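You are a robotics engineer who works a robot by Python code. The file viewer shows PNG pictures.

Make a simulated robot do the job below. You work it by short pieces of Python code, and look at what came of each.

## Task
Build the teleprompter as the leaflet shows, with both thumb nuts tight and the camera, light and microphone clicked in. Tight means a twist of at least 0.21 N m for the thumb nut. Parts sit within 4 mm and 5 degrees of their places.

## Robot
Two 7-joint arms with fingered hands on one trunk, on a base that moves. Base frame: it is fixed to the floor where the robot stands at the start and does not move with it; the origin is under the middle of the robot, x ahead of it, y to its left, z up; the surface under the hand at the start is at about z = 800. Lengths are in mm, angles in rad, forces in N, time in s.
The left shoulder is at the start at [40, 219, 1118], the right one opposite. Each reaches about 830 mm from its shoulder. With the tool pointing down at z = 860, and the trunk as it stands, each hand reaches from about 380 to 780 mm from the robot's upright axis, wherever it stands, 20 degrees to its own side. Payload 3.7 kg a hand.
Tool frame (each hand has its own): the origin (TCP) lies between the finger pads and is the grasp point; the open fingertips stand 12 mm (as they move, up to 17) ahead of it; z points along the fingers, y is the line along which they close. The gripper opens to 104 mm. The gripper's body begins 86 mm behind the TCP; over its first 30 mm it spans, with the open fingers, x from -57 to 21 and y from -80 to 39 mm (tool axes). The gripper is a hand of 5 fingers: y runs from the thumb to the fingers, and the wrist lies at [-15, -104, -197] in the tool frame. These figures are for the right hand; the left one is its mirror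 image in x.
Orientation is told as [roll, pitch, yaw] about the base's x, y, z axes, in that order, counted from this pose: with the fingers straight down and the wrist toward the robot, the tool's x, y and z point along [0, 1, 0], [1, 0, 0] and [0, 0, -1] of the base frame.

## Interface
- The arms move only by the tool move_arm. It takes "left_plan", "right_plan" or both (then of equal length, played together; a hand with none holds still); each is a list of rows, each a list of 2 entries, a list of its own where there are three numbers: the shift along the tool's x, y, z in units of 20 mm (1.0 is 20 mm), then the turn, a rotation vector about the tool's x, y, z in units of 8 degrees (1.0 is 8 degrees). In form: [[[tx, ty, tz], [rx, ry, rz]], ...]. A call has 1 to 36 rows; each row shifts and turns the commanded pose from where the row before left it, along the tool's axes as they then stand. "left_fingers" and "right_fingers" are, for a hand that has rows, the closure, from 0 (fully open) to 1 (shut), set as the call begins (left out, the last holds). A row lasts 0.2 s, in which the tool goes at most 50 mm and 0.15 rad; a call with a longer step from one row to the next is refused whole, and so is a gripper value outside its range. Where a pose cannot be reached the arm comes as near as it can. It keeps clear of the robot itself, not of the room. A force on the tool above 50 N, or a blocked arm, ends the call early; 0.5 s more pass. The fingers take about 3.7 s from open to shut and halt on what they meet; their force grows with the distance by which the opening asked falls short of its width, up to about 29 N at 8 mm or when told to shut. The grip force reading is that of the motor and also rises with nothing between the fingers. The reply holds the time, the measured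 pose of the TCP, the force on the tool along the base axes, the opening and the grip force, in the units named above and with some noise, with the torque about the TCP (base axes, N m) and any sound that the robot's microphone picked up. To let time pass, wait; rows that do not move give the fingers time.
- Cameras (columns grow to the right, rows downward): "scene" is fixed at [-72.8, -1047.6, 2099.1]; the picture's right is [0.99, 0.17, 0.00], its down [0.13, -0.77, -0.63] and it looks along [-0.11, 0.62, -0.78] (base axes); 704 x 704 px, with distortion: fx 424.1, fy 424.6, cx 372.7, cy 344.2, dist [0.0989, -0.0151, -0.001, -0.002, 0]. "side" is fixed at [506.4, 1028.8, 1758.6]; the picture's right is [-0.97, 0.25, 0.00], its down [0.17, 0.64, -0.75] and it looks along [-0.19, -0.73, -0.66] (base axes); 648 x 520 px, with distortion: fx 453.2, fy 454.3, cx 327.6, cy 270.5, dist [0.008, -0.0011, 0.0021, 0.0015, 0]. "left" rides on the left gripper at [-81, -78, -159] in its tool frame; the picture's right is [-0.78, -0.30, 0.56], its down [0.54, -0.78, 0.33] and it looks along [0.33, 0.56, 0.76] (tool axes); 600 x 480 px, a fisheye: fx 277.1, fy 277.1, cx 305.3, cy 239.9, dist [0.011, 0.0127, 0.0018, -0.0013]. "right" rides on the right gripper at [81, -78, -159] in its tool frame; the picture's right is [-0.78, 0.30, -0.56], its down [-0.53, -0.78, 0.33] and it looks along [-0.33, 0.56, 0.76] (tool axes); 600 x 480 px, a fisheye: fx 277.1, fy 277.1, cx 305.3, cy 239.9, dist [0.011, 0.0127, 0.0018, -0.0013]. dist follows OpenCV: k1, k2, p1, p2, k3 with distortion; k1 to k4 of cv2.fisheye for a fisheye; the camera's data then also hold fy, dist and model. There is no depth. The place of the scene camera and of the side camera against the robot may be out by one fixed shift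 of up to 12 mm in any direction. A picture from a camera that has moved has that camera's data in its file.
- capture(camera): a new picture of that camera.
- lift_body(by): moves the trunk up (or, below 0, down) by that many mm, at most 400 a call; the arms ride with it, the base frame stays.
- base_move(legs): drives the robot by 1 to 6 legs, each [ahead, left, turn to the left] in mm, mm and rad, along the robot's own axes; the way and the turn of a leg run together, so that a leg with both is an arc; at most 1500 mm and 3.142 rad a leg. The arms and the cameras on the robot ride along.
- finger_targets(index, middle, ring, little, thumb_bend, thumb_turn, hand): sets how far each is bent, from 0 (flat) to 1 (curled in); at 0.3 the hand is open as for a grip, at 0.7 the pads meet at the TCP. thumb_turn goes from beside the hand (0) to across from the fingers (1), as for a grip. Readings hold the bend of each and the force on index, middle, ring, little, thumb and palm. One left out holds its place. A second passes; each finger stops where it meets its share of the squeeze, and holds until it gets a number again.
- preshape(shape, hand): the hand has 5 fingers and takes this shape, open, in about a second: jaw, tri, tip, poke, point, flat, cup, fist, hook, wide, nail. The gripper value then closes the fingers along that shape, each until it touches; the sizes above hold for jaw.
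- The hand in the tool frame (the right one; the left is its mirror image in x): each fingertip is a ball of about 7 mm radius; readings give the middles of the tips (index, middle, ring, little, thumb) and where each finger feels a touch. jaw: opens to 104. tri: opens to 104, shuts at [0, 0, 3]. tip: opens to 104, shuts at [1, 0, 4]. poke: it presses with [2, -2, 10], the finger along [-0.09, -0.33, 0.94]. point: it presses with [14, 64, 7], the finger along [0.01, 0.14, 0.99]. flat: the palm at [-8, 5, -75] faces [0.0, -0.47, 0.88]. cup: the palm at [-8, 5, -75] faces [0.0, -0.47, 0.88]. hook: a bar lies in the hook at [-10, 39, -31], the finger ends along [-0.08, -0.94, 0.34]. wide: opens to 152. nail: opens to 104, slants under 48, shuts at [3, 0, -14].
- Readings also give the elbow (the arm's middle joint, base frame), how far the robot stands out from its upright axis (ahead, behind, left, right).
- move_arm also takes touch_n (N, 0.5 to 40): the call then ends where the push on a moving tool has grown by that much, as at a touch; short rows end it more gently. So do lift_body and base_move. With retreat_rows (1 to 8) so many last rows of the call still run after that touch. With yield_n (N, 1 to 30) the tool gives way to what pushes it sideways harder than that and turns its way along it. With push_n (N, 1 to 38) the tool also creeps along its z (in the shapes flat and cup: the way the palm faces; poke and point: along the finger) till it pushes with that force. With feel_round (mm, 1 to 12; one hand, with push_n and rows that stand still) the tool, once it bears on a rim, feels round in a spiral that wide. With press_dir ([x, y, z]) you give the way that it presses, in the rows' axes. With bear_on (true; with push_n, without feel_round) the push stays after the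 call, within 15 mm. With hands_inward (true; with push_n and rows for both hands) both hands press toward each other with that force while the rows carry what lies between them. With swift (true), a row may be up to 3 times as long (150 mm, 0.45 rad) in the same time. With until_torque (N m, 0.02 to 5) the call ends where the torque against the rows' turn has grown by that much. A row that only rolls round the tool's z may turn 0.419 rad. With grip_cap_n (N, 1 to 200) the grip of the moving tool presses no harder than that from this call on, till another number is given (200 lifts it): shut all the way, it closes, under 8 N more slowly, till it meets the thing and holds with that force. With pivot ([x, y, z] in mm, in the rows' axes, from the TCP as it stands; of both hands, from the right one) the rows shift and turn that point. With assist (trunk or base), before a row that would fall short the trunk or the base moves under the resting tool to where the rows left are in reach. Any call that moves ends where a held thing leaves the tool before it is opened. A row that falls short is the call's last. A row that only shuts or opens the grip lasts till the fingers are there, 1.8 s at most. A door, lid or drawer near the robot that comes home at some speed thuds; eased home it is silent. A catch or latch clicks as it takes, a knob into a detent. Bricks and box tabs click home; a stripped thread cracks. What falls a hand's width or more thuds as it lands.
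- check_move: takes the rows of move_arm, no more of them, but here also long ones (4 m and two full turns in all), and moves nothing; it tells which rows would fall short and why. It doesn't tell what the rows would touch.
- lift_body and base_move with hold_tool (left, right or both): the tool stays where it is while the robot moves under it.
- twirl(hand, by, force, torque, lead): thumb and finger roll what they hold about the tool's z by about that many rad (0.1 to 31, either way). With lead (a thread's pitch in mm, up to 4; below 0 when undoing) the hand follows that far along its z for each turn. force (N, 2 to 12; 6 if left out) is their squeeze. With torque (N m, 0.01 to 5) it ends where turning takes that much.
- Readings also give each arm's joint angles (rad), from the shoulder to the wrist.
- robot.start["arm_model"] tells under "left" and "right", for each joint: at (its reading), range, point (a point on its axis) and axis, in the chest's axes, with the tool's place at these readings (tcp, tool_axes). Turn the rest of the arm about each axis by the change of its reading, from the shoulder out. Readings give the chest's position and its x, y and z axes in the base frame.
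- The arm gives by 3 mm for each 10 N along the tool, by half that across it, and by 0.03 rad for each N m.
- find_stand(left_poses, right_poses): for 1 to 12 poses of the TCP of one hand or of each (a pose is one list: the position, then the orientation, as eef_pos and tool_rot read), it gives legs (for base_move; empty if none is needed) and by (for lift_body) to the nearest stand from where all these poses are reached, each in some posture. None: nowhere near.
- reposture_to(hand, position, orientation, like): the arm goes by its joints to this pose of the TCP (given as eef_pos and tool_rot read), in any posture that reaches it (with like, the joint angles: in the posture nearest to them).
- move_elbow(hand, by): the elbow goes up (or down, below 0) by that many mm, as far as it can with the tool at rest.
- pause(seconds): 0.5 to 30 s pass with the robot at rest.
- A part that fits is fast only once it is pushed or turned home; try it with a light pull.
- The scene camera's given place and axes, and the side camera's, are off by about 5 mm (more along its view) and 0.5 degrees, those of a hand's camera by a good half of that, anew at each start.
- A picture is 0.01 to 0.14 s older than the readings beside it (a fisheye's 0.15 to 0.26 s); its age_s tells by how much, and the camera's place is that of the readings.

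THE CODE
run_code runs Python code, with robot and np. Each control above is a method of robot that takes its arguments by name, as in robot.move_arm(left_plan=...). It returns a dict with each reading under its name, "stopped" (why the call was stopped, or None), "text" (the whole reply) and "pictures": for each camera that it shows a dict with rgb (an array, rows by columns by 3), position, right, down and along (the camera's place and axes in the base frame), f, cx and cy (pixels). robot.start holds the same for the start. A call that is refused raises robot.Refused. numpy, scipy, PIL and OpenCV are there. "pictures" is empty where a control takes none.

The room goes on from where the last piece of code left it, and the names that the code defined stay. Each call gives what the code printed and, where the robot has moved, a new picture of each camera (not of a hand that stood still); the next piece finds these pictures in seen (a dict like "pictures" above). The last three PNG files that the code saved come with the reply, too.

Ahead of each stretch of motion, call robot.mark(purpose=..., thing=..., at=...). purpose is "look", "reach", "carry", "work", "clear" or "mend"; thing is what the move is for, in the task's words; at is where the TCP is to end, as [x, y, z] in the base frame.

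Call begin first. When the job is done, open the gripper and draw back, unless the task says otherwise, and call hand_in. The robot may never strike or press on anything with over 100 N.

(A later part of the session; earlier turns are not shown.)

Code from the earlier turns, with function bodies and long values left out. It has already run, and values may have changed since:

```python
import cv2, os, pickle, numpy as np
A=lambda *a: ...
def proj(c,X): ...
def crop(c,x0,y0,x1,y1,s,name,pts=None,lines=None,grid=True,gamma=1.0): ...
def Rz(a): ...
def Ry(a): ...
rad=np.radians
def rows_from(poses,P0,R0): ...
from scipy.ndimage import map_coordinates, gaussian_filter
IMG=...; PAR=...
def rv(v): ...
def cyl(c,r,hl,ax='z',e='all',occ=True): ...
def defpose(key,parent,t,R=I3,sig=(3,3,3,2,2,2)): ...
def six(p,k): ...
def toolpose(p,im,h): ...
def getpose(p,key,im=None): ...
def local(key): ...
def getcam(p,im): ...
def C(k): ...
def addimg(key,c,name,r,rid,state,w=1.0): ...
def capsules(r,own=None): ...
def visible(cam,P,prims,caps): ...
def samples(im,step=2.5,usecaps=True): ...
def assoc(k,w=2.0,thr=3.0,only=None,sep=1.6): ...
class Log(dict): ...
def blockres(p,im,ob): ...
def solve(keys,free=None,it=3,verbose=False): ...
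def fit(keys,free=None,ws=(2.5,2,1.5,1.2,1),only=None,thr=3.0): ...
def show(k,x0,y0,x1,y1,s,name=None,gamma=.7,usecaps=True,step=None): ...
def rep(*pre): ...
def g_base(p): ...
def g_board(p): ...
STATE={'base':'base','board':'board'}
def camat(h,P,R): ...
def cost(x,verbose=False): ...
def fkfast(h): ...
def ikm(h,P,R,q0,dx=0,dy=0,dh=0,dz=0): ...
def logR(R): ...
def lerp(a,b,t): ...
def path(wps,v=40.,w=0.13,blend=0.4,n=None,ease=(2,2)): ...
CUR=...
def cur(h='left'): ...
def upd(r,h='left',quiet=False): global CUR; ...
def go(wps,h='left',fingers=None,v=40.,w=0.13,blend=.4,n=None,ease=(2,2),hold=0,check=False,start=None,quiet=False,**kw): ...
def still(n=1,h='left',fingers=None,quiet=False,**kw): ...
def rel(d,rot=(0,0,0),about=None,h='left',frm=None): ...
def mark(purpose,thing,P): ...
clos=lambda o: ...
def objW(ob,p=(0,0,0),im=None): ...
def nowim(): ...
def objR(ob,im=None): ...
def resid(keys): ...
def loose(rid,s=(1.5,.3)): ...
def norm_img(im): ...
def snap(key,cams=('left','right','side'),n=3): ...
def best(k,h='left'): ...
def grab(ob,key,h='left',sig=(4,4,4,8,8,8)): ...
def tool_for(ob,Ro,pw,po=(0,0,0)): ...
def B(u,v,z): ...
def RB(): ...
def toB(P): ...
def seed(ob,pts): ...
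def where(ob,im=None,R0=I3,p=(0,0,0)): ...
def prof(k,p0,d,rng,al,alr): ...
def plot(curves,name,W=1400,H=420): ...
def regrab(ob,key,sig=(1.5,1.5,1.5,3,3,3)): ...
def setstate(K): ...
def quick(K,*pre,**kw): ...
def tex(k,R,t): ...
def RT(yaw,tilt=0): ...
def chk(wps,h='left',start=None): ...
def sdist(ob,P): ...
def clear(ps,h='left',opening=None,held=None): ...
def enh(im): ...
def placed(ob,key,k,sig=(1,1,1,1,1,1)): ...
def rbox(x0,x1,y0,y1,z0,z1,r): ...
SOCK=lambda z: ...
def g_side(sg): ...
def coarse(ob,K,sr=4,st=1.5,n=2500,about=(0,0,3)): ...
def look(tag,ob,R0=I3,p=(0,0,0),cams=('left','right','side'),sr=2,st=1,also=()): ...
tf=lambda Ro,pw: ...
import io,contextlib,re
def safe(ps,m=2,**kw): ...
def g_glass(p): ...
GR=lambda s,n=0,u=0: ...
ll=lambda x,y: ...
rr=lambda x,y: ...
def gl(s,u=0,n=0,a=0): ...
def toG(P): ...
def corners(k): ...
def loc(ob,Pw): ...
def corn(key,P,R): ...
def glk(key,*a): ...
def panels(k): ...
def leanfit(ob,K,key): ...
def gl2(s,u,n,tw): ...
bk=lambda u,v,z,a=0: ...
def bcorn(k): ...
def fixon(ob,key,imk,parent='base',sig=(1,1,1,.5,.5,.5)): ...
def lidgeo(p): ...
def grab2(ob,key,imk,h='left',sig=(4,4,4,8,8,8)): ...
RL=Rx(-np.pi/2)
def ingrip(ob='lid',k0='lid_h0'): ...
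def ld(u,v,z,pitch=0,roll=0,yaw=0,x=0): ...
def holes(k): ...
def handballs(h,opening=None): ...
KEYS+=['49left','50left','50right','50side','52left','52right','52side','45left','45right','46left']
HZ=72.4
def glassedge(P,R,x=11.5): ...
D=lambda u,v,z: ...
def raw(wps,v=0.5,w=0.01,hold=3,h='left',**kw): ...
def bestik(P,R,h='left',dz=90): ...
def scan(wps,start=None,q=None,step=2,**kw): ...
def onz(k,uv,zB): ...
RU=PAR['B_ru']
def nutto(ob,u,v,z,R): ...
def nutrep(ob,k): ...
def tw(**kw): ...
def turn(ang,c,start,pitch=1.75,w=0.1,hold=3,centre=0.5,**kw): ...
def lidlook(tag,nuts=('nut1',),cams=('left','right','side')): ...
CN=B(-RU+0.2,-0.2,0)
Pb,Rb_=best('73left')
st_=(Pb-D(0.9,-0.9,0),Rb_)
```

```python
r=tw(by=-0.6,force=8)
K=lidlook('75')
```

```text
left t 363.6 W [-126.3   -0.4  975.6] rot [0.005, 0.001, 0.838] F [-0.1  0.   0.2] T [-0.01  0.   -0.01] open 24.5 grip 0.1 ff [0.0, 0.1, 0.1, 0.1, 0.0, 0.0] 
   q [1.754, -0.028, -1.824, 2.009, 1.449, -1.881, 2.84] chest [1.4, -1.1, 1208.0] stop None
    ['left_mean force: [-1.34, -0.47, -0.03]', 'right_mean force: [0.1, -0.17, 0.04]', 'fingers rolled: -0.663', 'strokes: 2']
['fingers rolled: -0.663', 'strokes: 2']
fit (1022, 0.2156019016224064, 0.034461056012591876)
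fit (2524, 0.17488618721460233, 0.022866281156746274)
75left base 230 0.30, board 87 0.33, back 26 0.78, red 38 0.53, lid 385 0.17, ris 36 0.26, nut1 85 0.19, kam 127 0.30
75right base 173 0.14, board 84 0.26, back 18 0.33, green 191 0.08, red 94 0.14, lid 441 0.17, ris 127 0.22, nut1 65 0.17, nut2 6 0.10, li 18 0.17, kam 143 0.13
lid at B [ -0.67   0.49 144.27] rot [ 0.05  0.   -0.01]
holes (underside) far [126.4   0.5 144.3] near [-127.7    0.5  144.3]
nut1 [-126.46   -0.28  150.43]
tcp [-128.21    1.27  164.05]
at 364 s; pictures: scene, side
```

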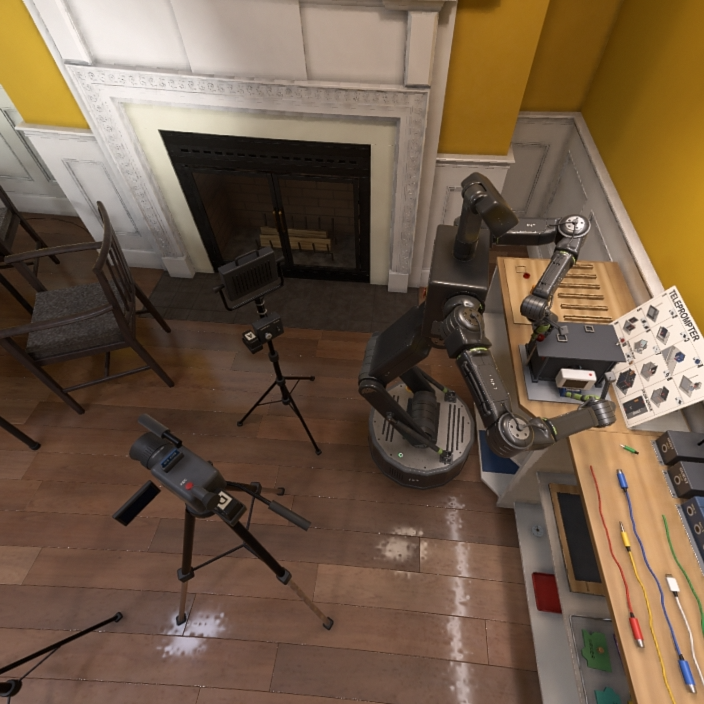

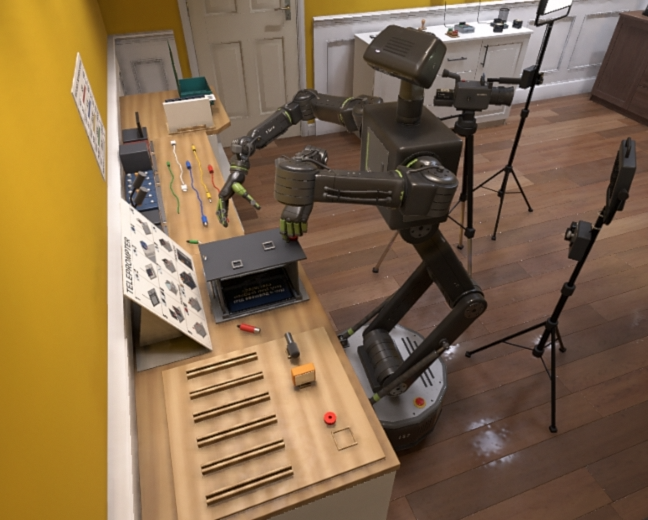

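```python
KEYS+=['64left','66left','66right','75left','75right','75side']
P0,R0=cur('left'); N2=objW('nut2'); Rn=RT(10)
wps=[(P0+D(1,-1,8),R0),(P0+D(2,0,40),R0),(B(-15,170,195),RT(30)),(B(-35,400,125),RT(15)),(N2+A(0,0,70),Rn),(N2+Rn[:,1]*.5+A(0,0,34),Rn)]
ps=path([(P0,R0)]+wps,ease=(3,2)); print(len(ps)); safe(ps[2:],m=3); scan(wps); assert chk(wps)
mark('clear','thumb nut',wps[1][0])
r=still(1,fingers=clos(40))
mark('reach','second thumb nut',N2+A(0,0,14))
r=go(wps,hold=2,ease=(3,2))
K=snap('76'); regrab('nut2','nut21',(1,1,.1,.05,.05,.05)); setstate(K); quick(K,'nut21',ws=(2.5,2,1.5,1,1)); where('nut2'); print(toB(best('76left')[0]))
show('76left',130,120,480,420,3,'b.png',gamma=0.7,usecaps=False)
```

```text
18
hand clearance: base 32.0@0, board 21.9@15, red 45.0@2, glass 46.7@2, lid 37.3@1, nut1 26.8@0, nut2 9.3@15, li 54.6@11 of 16
[-126.   -0.  177.] [ 2.07 -0.12 -2.    1.99  1.66 -1.57  2.81] 0.19
[-103.   36.  202.] [ 2.16  0.02 -2.03  2.08  1.64 -1.51  2.69] 0.31
[-60. 100. 199.] [ 2.1   0.3  -2.08  2.18  1.41 -1.53  2.51] 0.33
[-28. 170. 191.] [ 2.    0.63 -2.08  2.24  1.17 -1.55  2.24] 0.27
[-22. 244. 172.] [ 1.84  0.99 -1.99  2.31  0.93 -1.53  1.92] 0.2
[-28. 318. 150.] [ 1.56  1.33 -1.76  2.33  0.78 -1.39  1.57] 0.18
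[-35. 390. 126.] [ 1.27  1.57 -1.56  2.26  0.75 -1.1   1.3 ] 0.26
[-49. 457.  89.] [ 1.05  1.71 -1.51  2.12  0.74 -0.75  1.15] 0.39
[-58. 493.  43.] [ 0.95  1.7  -1.58  1.98  0.64 -0.53  1.17] 0.54
[-58. 493.  30.] [ 0.85  1.68 -1.53  1.95  0.57 -0.51  1.24] 0.56
every row is in reach
left t 364.5 W [-126.2   -0.3  975.7] rot [0.005, 0.001, 0.838] F [ 0.4 -1.3  0.5] T [0.01 0.05 0.02] open 38.3 grip 0.1 ff [0.0, 0.1, 0.1, 0.0, 0.1, 0.1] 
   q [1.754, -0.028, -1.824, 2.009, 1.449, -1.881, 2.84] chest [1.4, -1.1, 1208.0] stop None
    ['left_mean force: [0.06, 0.04, -0.24]', 'right_mean force: [0.11, -0.31, -0.21]', "left joints allow a turn about the tool's z of: [2.094, -0.175]"]
left t 369.3 W [-55.5 491.9 840.7] rot [-0.002, 0.001, 0.271] F [0.1 0.4 0.7] T [ 0.    0.01 -0.02] open 38.3 grip 0.0 ff [0.0, 0.0, 0.1, 0.0, 0.1, 0.1] 
   q [1.536, 1.705, -2.14, 1.948, 0.651, -0.555, 1.084] chest [1.5, 0.7, 1208.1] stop None
    ['left_mean force: [0.1, -0.18, -0.01]', 'right_mean force: [-0.01, -0.04, -0.21]', "left joints allow a turn about the tool's z of: [0.175, -2.269]"]
fit (2003, 0.19234100560558293, 0.01040098051544756)
76left board 343 0.31, nut2 73 0.14, li 149 0.33, mic 43 0.23
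76right base 175 0.13, board 77 0.23, back 19 0.34, green 188 0.07, red 91 0.14, lid 457 0.20, ris 129 0.20, nut1 85 0.20, nut2 5 0.25, li 18 0.28, kam 143 0.10
76side base 115 0.32, board 220 0.15, green 7 0.13, red 12 0.09, glass 11 0.84, lid 143 0.09, nut1 31 0.23, nut2 8 0.70, li 31 0.13, mic 20 0.26
nut21.x 0.20(0.14), nut21.y -0.65(0.17), nut21.z 0.00(0.10), nut21.rx 0.00(0.05), nut21.ry 0.00(0.05), nut21.rz 0.00(0.05)
n76l.x 0.10(0.10), n76l.y 0.85(0.06), n76l.z -0.53(0.19), n76l.rx -0.09(0.04), n76l.ry -0.03(0.04), n76l.rz 0.00(0.03)
n76r.x 0.98(0.07), n76r.y -0.64(0.07), n76r.z 0.03(0.10), n76r.rx 0.02(0.02), n76r.ry 0.01(0.02), n76r.rz -0.03(0.02)
nut2 at B [-58.15 491.97  -3.89] rot [0.   0.   0.02]
[-56.928 493.829  28.761]
at 369 s; pictures: scene, left, side, b.png
```

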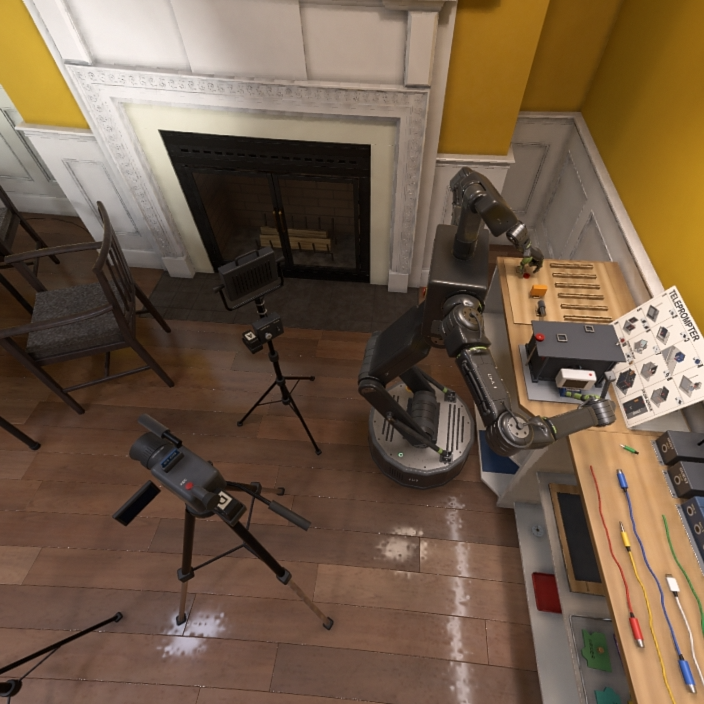

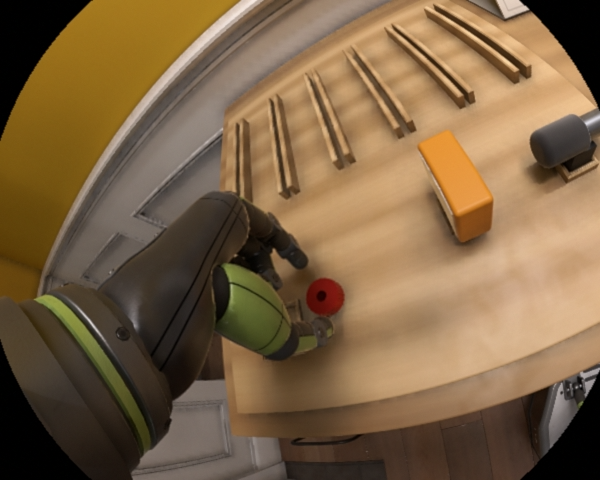

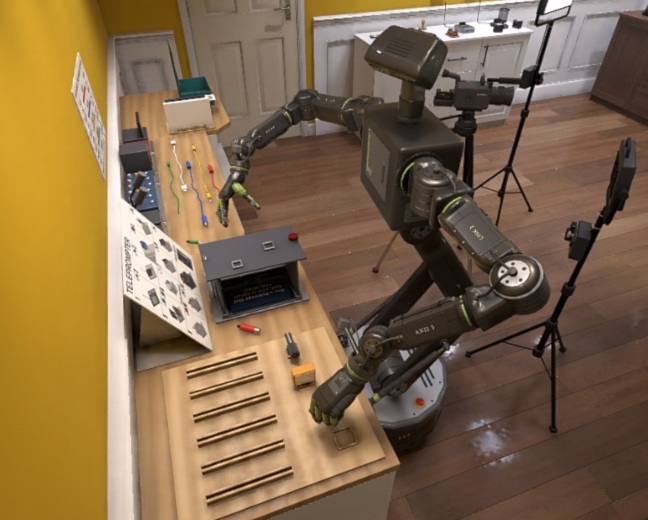

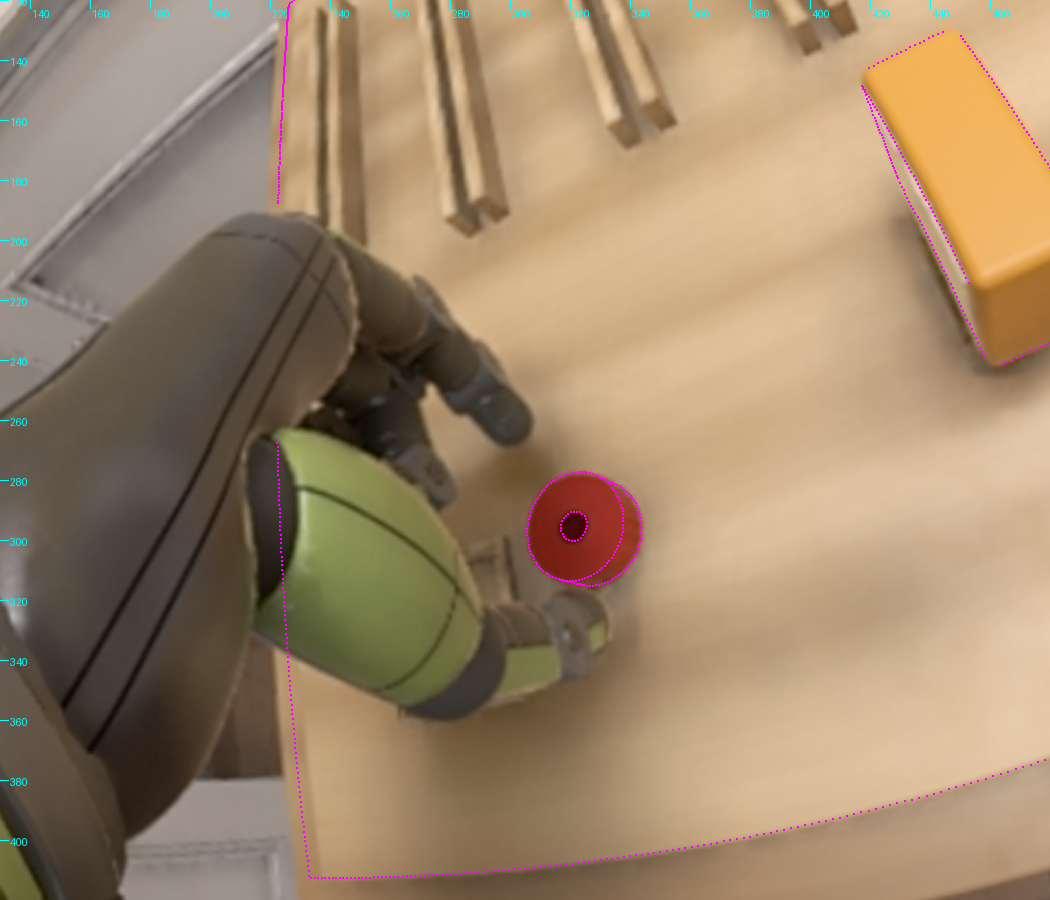

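```python
N2=objW('nut2'); Pn=N2+Rn[:,1]*0.5+Rn[:,0]*0.3+A(0,0,13.8)
r=go([(Pn,Rn)],v=8,ease=(1,2),start=best('76left'))
r=still(1,fingers=1.0,grip_cap_n=8); print(CUR['left_fingertips'])
K=snap('77'); regrab('nut2','nut22',(1,1,.5,2,2,.05)); setstate(K); quick(K,'nut22',ws=(2.5,2,1.5,1,1)); where('nut2')
Pb,Rb_=best('77left'); print('nut in tool',Rb_.T@(objW('nut2',(0,0,10))-Pb))
show('77left',230,190,410,360,5,'b.png',gamma=0.7,usecaps=False)
```

```text
left t 370.5 W [-57.2 490.2 823.4] rot [0.005, 0.002, 0.27] F [ 0.2  0.7 -0.5] T [-0.01  0.   -0.06] open 38.3 grip 0.1 ff [0.0, 0.0, 0.0, 0.0, 0.1, 0.0] 
   q [1.522, 1.663, -2.194, 1.922, 0.538, -0.527, 1.208] chest [1.6, 0.7, 1208.1] stop None
    ["left joints allow a turn about the tool's z of: [0.175, -2.269]"]
left t 372.0 W [-57.3 490.2 823.5] rot [0.005, 0.002, 0.27] F [ 0.7 -0.4 -0.6] T [-0.01 -0.04  0.03] open 19.0 grip 7.9 ff [7.9, 0.0, 0.0, 0.0, 7.9, 0.0] 
   q [1.522, 1.663, -2.194, 1.923, 0.539, -0.527, 1.208] chest [1.6, 0.6, 1208.1] stop None
    ['left_mean force: [0.09, 0.11, 0.05]', 'left_touch: [[-0.9, 12.5, 4.2], -, -, -, [0.2, -13.8, 4.1]]', 'right_mean force: [0.08, -0.01, -0.26]', "left joints allow a turn about the tool's z of: [0.175, -2.269]"]
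[[0.4, 16.8, 4.4], [10.0, -3.1, -53.3], [24.7, -7.6, -60.4], [36.1, -8.6, -67.3], [0.7, -19.9, 3.2]]
fit (1944, 0.1820115934296156, 0.10361034313723581)
77left board 311 0.30, nut2 56 0.32, li 163 0.29, mic 39 0.21
77right base 174 0.15, board 77 0.21, back 18 0.30, green 185 0.07, red 93 0.12, lid 453 0.20, ris 129 0.18, nut1 85 0.19, li 18 0.26, kam 143 0.12
77side base 115 0.32, board 220 0.15, green 7 0.15, red 12 0.09, glass 10 0.83, lid 143 0.09, nut1 31 0.22, li 31 0.11, mic 20 0.26
nut22.x -0.47(0.43), nut22.y -0.11(0.37), nut22.z -0.08(0.47), nut22.rx -0.49(1.29), nut22.ry -0.99(1.53), nut22.rz 0.00(0.05)
n77l.x 0.42(0.09), n77l.y 0.67(0.06), n77l.z -0.48(0.16), n77l.rx -0.07(0.04), n77l.ry -0.05(0.04), n77l.rz -0.03(0.03)
n77r.x 0.90(0.07), n77r.y -0.51(0.07), n77r.z 0.03(0.10), n77r.rx 0.02(0.02), n77r.ry 0.01(0.02), n77r.rz -0.04(0.02)
nut2 at B [-58.62 491.86  -3.96] rot [-0.49 -0.99  0.02]
nut in tool [ 0.019 -0.884  5.55 ]
at 372 s; pictures: scene, left, side, b.png
```

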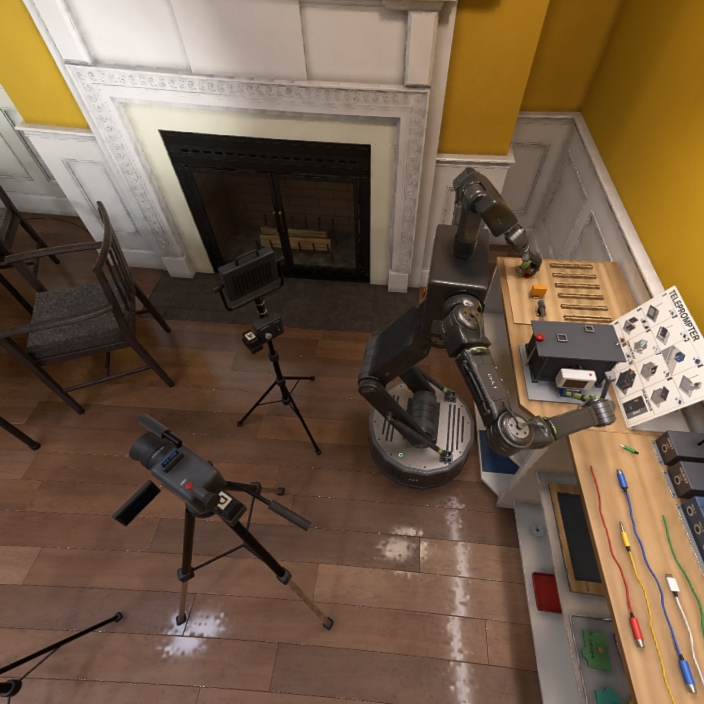

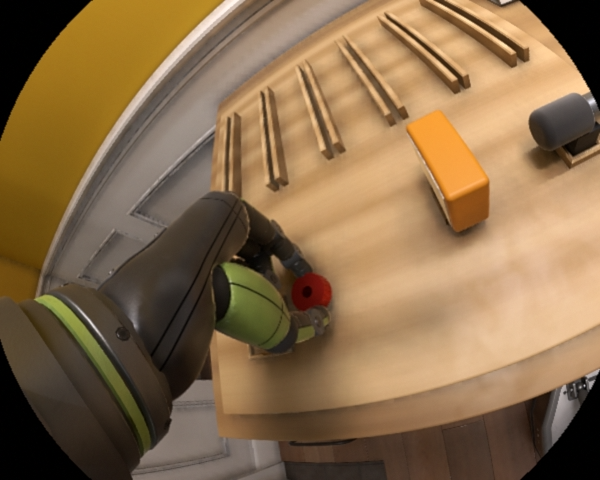

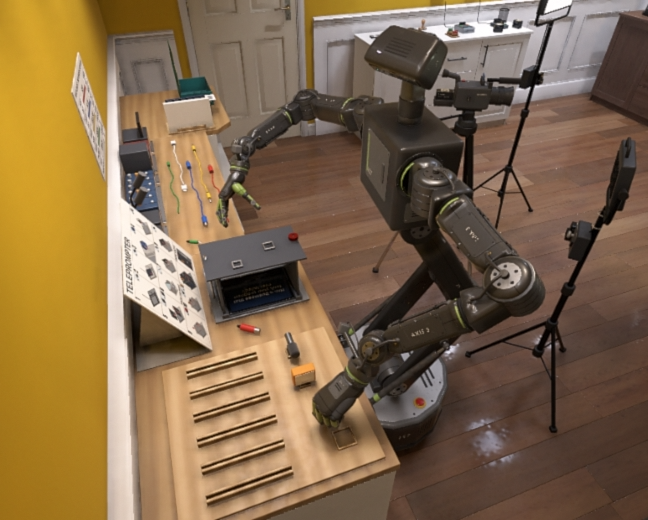

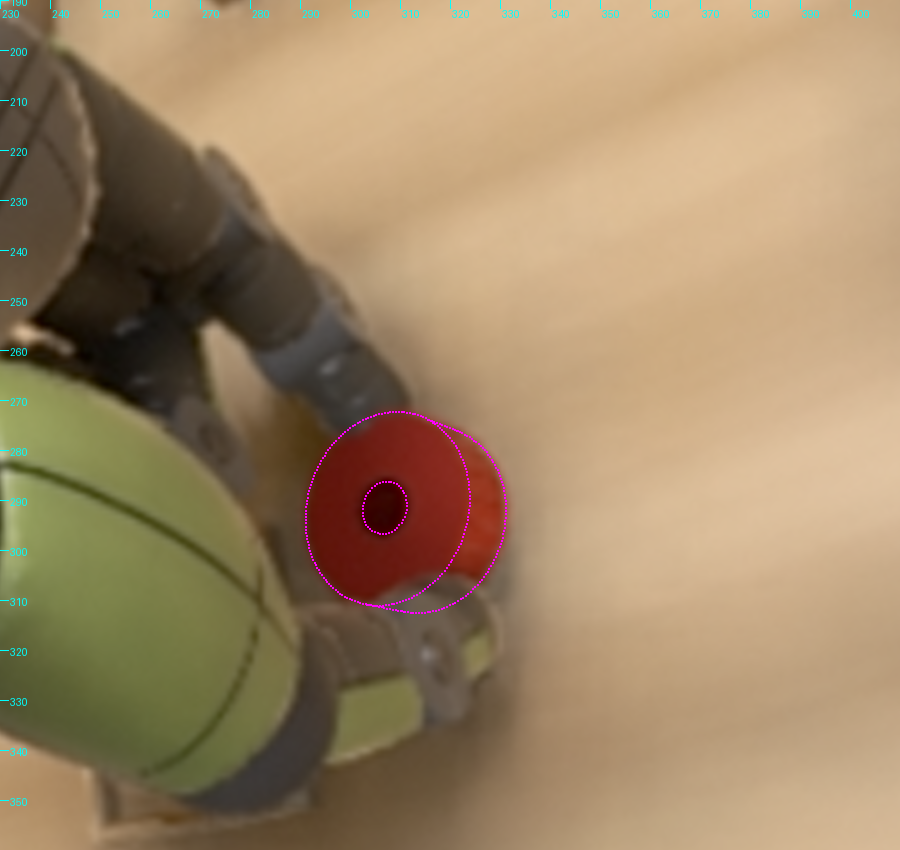

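```python
grab2('nut2','nut2_h','77left')
P0,R0=cur('left')
wps=[(P0+D(0,0,70),R0),(B(10,340,150),RT(10)),(B(95,130,200),RT(10)),(B(RU,5,202),RT(10)),(B(RU,0,184),RT(10))]
ps=path([(P0,R0)]+wps,ease=(3,2)); print(len(ps)); safe(ps[1:],held='nut2',m=5); assert chk(wps+[(B(RU,0,164),RT(10)),(B(RU,0,164),RT(-70))])
mark('carry','second thumb nut',B(RU,0,170))
r=go(wps,hold=3,ease=(3,2))
K=look('78','nut2',sr=0); nutrep('nut2','78left')
show('78left',250,220,390,350,7,'a.png',gamma=0.7,usecaps=False); show('78right',100,65,180,135,12,'b.png',gamma=0.7,usecaps=False)
```

```text
19
hand clearance: base 14.5@17, board 32.3@0, back 59.4@17, green 29.1@17, glass 47.9@14, lid 22.7@17, li 58.3@4 of 18
nut2 clearance: base 11.3@17, board 33.2@0, back 56.7@17, green 28.8@17, glass 47.5@14, lid 22.8@17, li 54.3@4 of 18
every row is in reach
left t 377.2 W [128.7  -0.6 993.2] rot [0.001, -0.002, 0.272] F [-0.1  0.1 -0.1] T [0.   0.02 0.02] open 19.0 grip 8.6 ff [7.8, 0.1, 0.0, 0.0, 8.0, 0.0] 
   q [1.62, 0.222, -1.7, 1.415, 0.983, -1.414, 1.548] chest [2.8, -1.6, 1209.1] stop None
    ['left_mean force: [0.0, -0.03, -0.13]', 'left_touch: [[0.2, 13.0, 3.3], -, -, -, [1.0, -14.2, 3.1]]', 'right_mean force: [0.27, -0.13, 0.02]', "left joints allow a turn about the tool's z of: [2.094, -1.222]"]
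fit (2119, 0.17068384699564842, 0.19002998045038363)
fit (2239, 0.1701697320877525, 0.03257476359223722)
78left base 108 0.14, board 19 0.25, back 38 0.53, green 174 0.16, lid 166 0.21, ris 24 0.11, nut2 63 0.20, li 29 0.13, mic 57 0.13, kam 140 0.36
78right base 170 0.12, board 84 0.20, back 18 0.30, green 190 0.08, red 94 0.14, lid 436 0.20, ris 126 0.22, nut1 83 0.19, nut2 36 0.15, li 20 0.26, kam 143 0.13
78side base 112 0.35, board 241 0.15, green 7 0.17, red 12 0.12, glass 10 0.83, lid 108 0.16, nut2 21 0.22, li 32 0.19, mic 20 0.25
nut2_78.x 0.27(0.25), nut2_78.y 0.23(0.36), nut2_78.z -0.17(0.26), nut2_78.rx -0.64(1.14), nut2_78.ry -0.26(0.87), nut2_78.rz -0.01(3.00)
n78l.x 0.48(0.07), n78l.y -1.73(0.08), n78l.z -0.01(0.11), n78l.rx -0.05(0.02), n78l.ry 0.04(0.03), n78l.rz -0.03(0.02)
n78r.x 1.24(0.07), n78r.y -0.02(0.07), n78r.z -1.09(0.10), n78r.rx 0.01(0.02), n78r.ry -0.06(0.02), n78r.rz -0.04(0.02)
nut2 at B [126.88  -1.13 166.55] rot [-0.85 -1.82  0.04]
axis in B [-0.032  0.015  0.999] nut in tool [ 0.34 -0.77  5.38] tcp [127.38  -1.18 181.93]
at 377 s; pictures: scene, left, side, a.png, b.png
```

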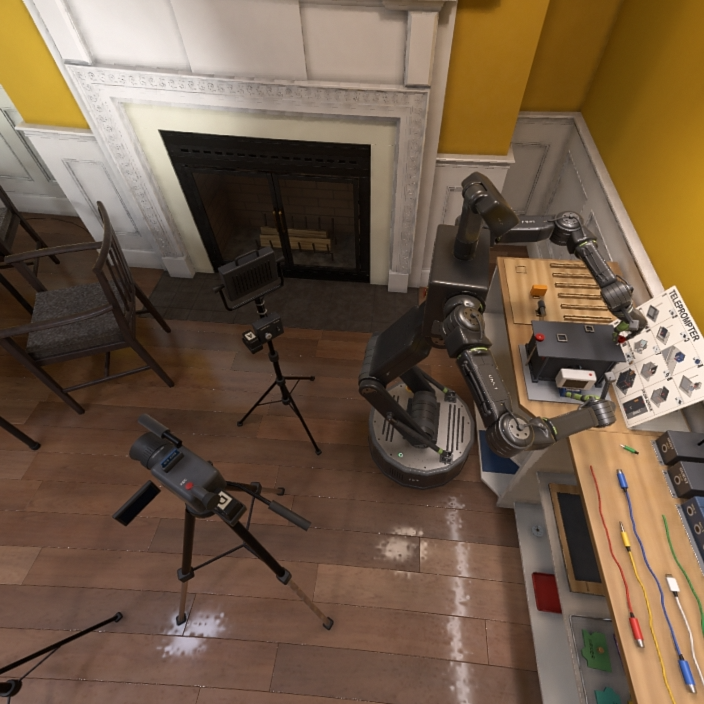

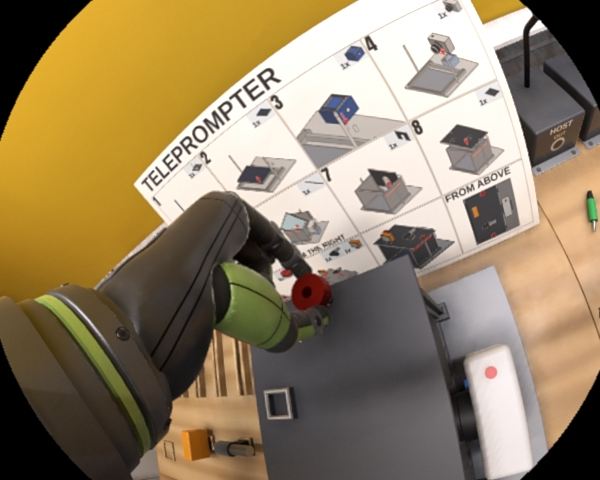

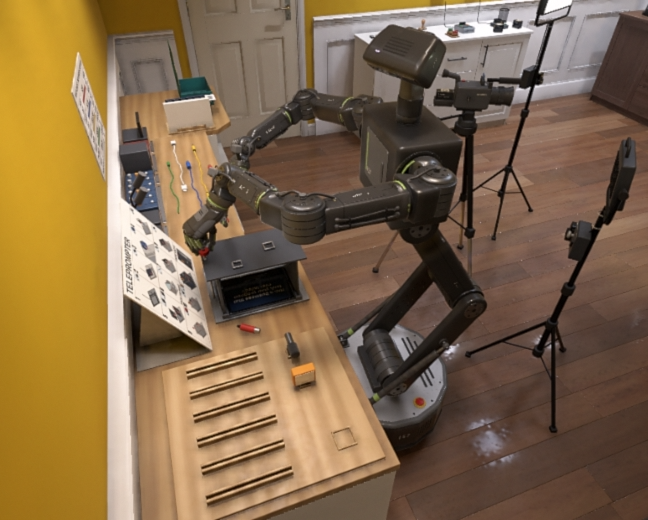

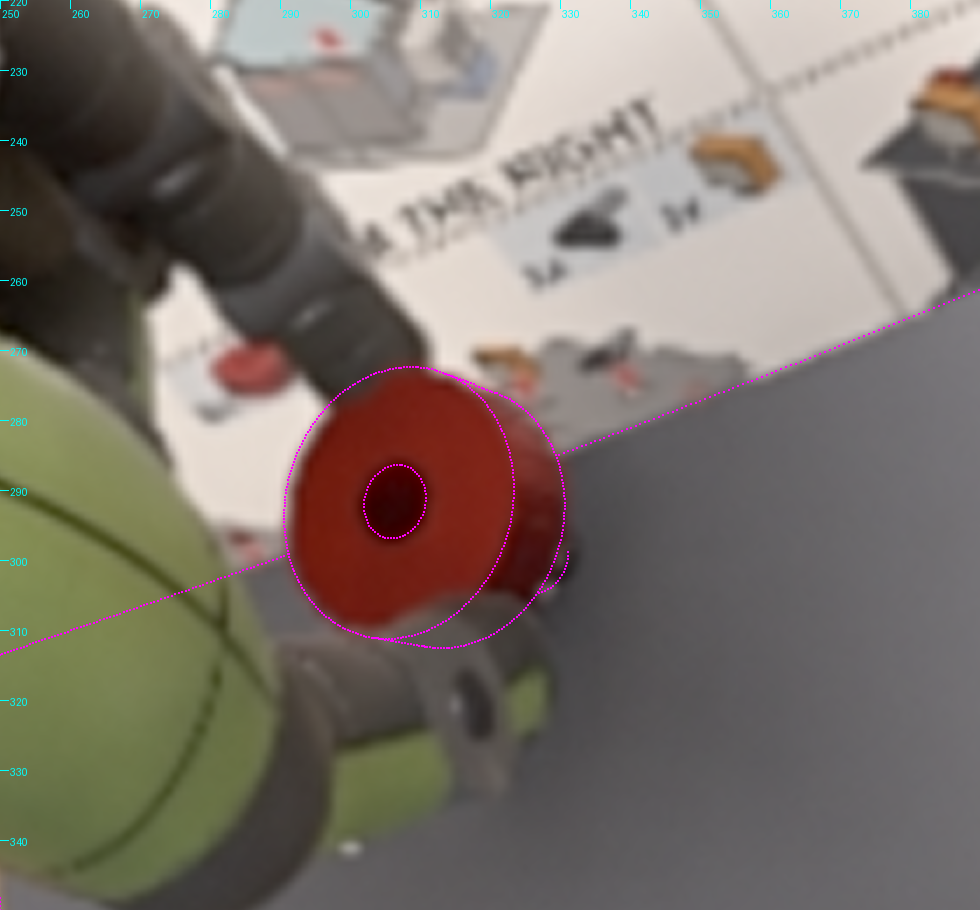

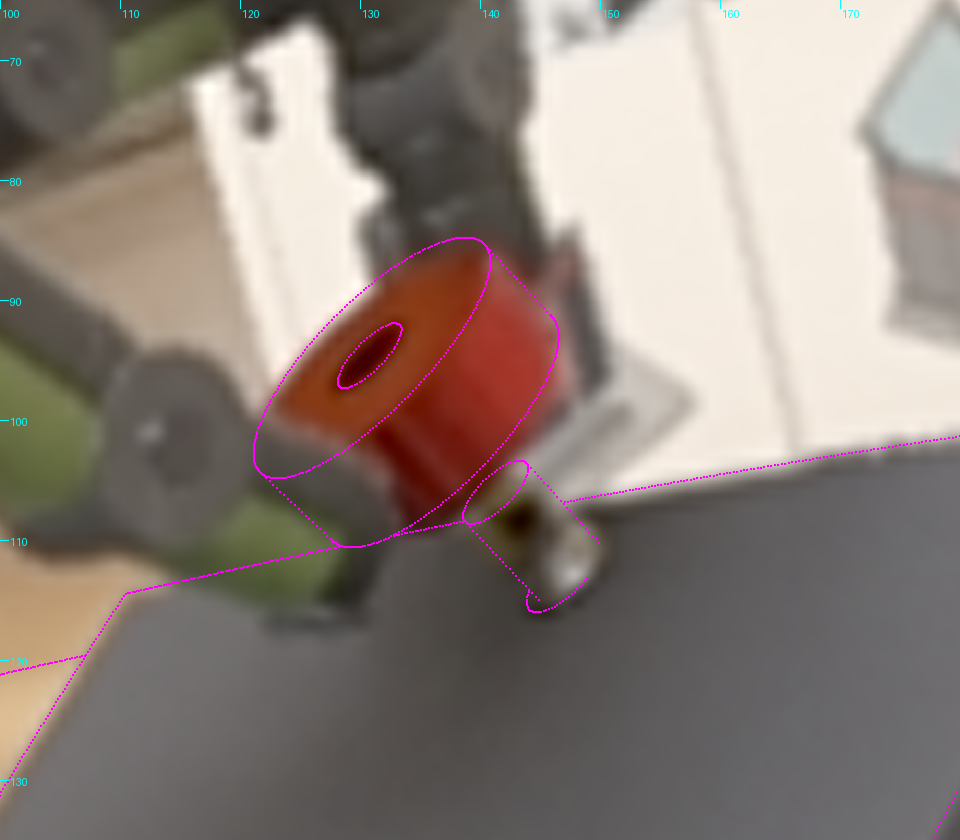

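```python
Rq=RB()@Ry(rad(0.8))@RB().T@RT(10)
wps=[nutto('nut2',RU+0.1,-0.2,164,Rq),nutto('nut2',RU+0.1,-0.2,152.5,Rq)]
r=go(wps,v=1.2,ease=(1,1),start=best('78left'),touch_n=3)
r=robot.pause(seconds=0.5); upd(r,'left')
K=look('79','nut2',sr=0); nutrep('nut2','79left')
show('79left',250,220,390,350,7,'a.png',gamma=0.7,usecaps=False); show('79right',100,65,180,135,12,'b.png',gamma=0.7,usecaps=False)
```

```text
left t 379.1 W [127.5  -0.2 989.1] rot [0.006, 0.013, 0.266] F [0.5 1.2 2.2] T [-0.01  0.    0.  ] open 20.0 grip 8.0 ff [8.3, 0.0, 0.0, 0.0, 8.4, 0.0] 
   q [1.613, 0.222, -1.696, 1.403, 0.993, -1.408, 1.527] chest [2.6, -1.6, 1209.1] stop stopped in row 7 (left hand): the force on the tool changed by as much as was asked; the commanded pose now lies on the row's line, as far along as the tool got
    ['left_touch: [[0.0, 12.6, 4.2], -, -, -, [0.5, -14.5, 2.5]]', "left joints allow a turn about the tool's z of: [2.094, -1.222]", "stopped in row 7 (left hand): the force on the tool changed by as much as was asked; the commanded pose now lies on the row's line, as far along as the tool got"]
left t 379.6 W [127.5  -0.2 989.1] rot [0.006, 0.013, 0.266] F [-0.1  1.   1.3] T [-0.01 -0.04 -0.03] open 20.0 grip 7.9 ff [8.3, 0.0, 0.0, 0.0, 8.3, 0.0] 
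   q [1.613, 0.222, -1.696, 1.403, 0.993, -1.408, 1.527] chest [2.6, -1.6, 1209.1] stop None
    ['left_mean force: [0.16, 0.4, 1.57]', 'left_touch: [[0.3, 12.9, 3.8], -, -, -, [1.0, -13.1, 3.5]]', 'right_mean force: [-0.14, 0.31, 0.1]']
fit (2109, 0.1671984673477736, 0.08354255375700124)
fit (2227, 0.16921106833846206, 0.14518863957415498)
79left base 115 0.12, board 19 0.26, back 35 0.51, green 176 0.20, lid 181 0.26, ris 5 0.27, nut2 51 0.17, li 29 0.15, mic 57 0.15, kam 140 0.38
79right base 168 0.12, board 85 0.19, back 18 0.30, green 186 0.08, red 94 0.14, lid 438 0.18, ris 130 0.16, nut1 83 0.20, nut2 31 0.15, li 20 0.24, kam 143 0.13
79side base 111 0.33, board 241 0.14, green 7 0.16, red 12 0.12, glass 10 0.83, lid 103 0.18, nut2 23 0.18, li 32 0.18, mic 20 0.25
nut2_79.x 0.89(0.26), nut2_79.y 0.26(0.37), nut2_79.z -0.31(0.27), nut2_79.rx 0.79(1.24), nut2_79.ry 1.00(0.93), nut2_79.rz -0.01(3.00)
n79l.x 0.51(0.07), n79l.y 0.24(0.08), n79l.z 0.29(0.11), n79l.rx -0.01(0.02), n79l.ry 0.02(0.03), n79l.rz -0.02(0.02)
n79r.x 1.18(0.07), n79r.y -0.02(0.07), n79r.z -1.00(0.10), n79r.rx 0.01(0.02), n79r.ry -0.06(0.02), n79r.rz -0.04(0.02)
nut2 at B [125.83   2.2  163.27] rot [ 0.14  0.03 -0.36]
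axis in B [ 0.001 -0.002  1.   ] nut in tool [ 1.06 -0.37  5.06] tcp [126.45   1.18 178.33]
at 380 s; pictures: scene, left, side, a.png, b.png
```

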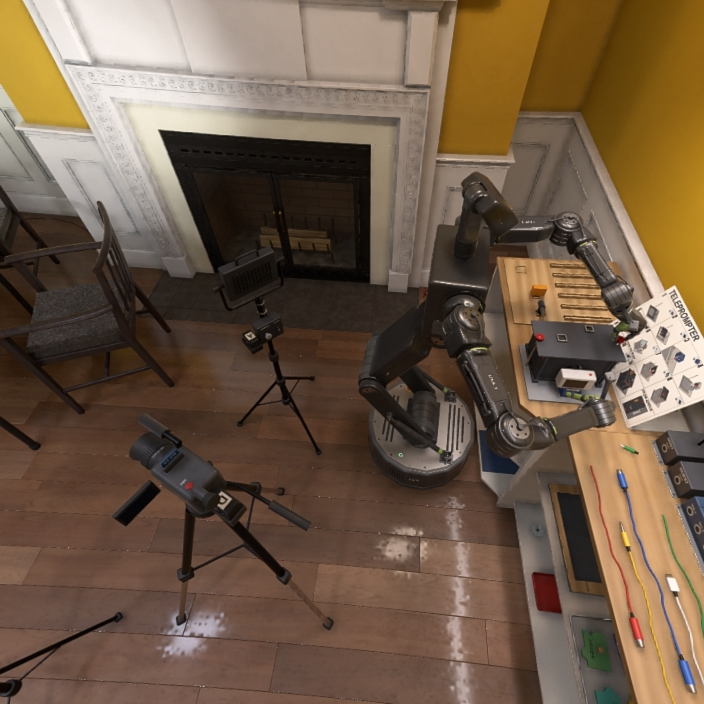

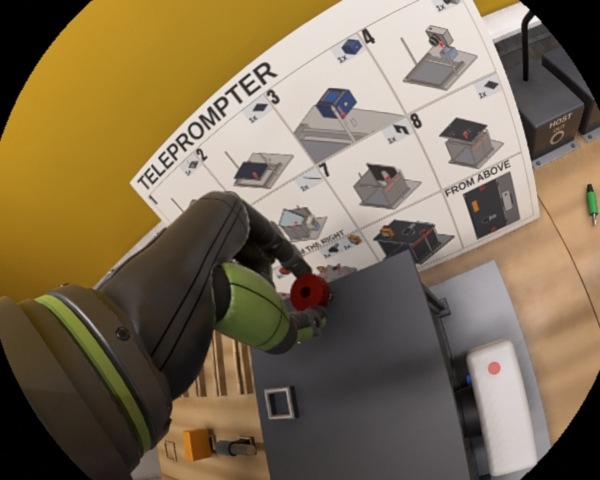

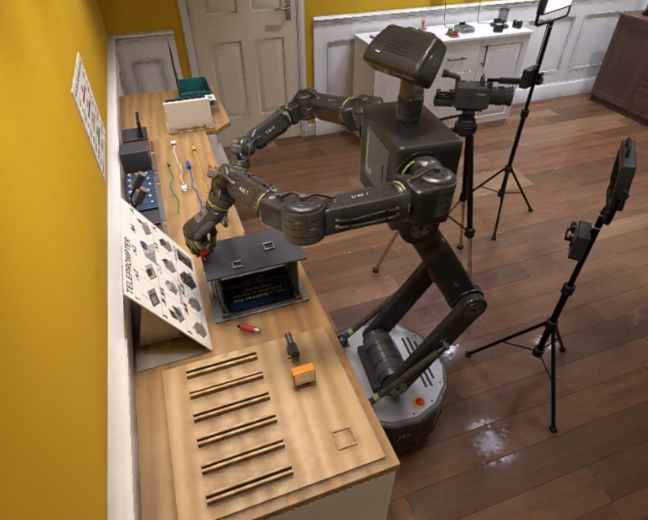

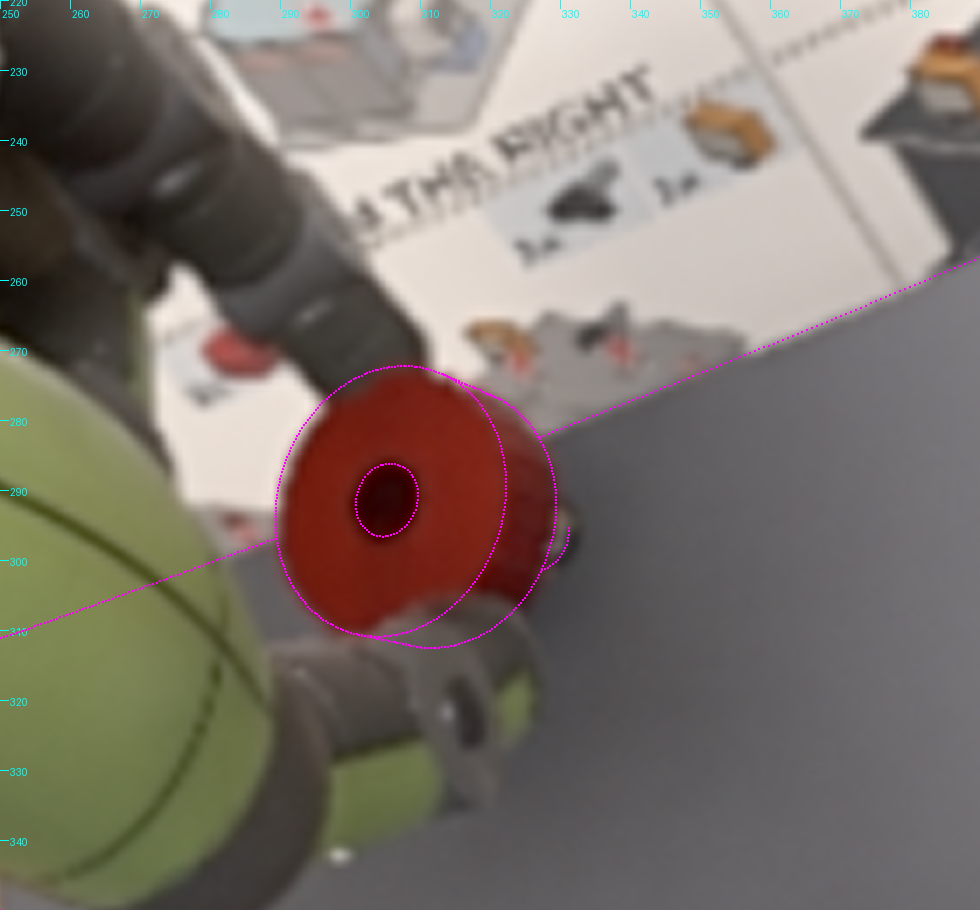

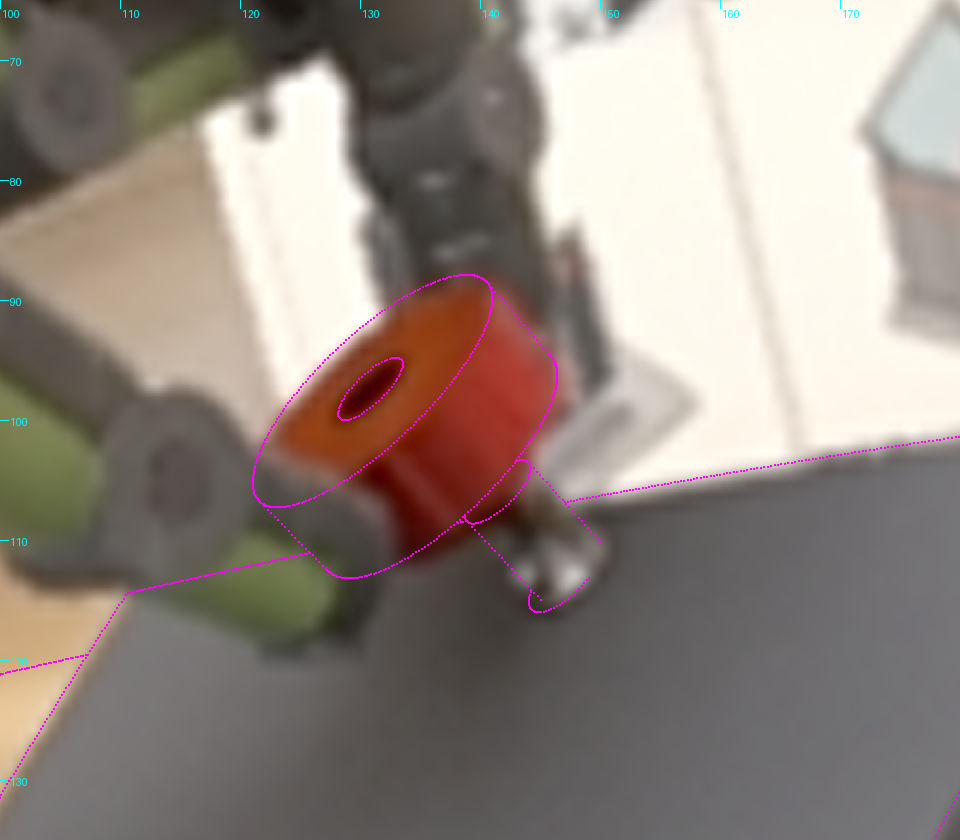

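```python
K=snap('80',n=8); regrab('nut2','nut2_80'); setstate(K)
quick(K,'nut2_80',STATE['lid'],ws=(2,1.5,1,1)); where('nut2','80left'); nutrep('nut2','80left'); holes('80left')
show('80left',200,200,560,480,3,'a.png',gamma=0.7,usecaps=False); crop(C('80right'),115,80,165,125,20,'b.png',gamma=0.6)
c=proj(C('80side'),A([B(RU,0,165)]))[0].astype(int); show('80side',c[0]-20,c[1]-20,c[0]+20,c[1]+20,20,'c.png',usecaps=False)
```

```text
fit (2333, 0.1643506796710628, 0.06907390477996758)
80left base 114 0.14, board 19 0.28, back 36 0.55, green 177 0.19, lid 179 0.25, ris 5 0.24, nut2 51 0.15, li 29 0.13, mic 57 0.13, kam 143 0.37
80right base 169 0.11, board 85 0.20, back 19 0.34, green 188 0.09, red 94 0.14, lid 436 0.16, ris 130 0.18, nut1 83 0.19, nut2 31 0.12, li 20 0.26, kam 143 0.13
80side base 111 0.33, board 241 0.14, green 7 0.18, red 12 0.11, glass 11 0.84, lid 102 0.16, nut2 23 0.18, li 32 0.18, mic 20 0.23
nut2_80.x 0.06(0.26), nut2_80.y 0.05(0.36), nut2_80.z -0.01(0.28), nut2_80.rx -0.03(1.23), nut2_80.ry 0.27(0.93), nut2_80.rz -0.00(3.00)
lid_75.x -0.37(0.14), lid_75.y 0.28(0.14), lid_75.z 0.05(0.15), lid_75.rx 0.05(0.06), lid_75.ry 0.18(0.07), lid_75.rz 0.19(0.07)
n80l.x 0.52(0.09), n80l.y 0.19(0.08), n80l.z 0.21(0.15), n80l.rx -0.01(0.03), n80l.ry 0.02(0.03), n80l.rz -0.02(0.02)
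n80r.x 1.19(0.08), n80r.y -0.01(0.08), n80r.z -1.09(0.13), n80r.rx 0.01(0.02), n80r.ry -0.05(0.02), n80r.rz -0.03(0.02)
nut2 at B [125.88   2.22 163.21] rot [ 0.42  0.05 -0.36]
axis in B [ 0.001 -0.007  1.   ] nut in tool [ 1.07 -0.32  5.05] tcp [126.46   1.14 178.25]
holes (underside) far [126.4   0.7 143.9] near [-127.7   -0.1  144.7]
at 380 s; pictures: a.png, b.png, c.png
```

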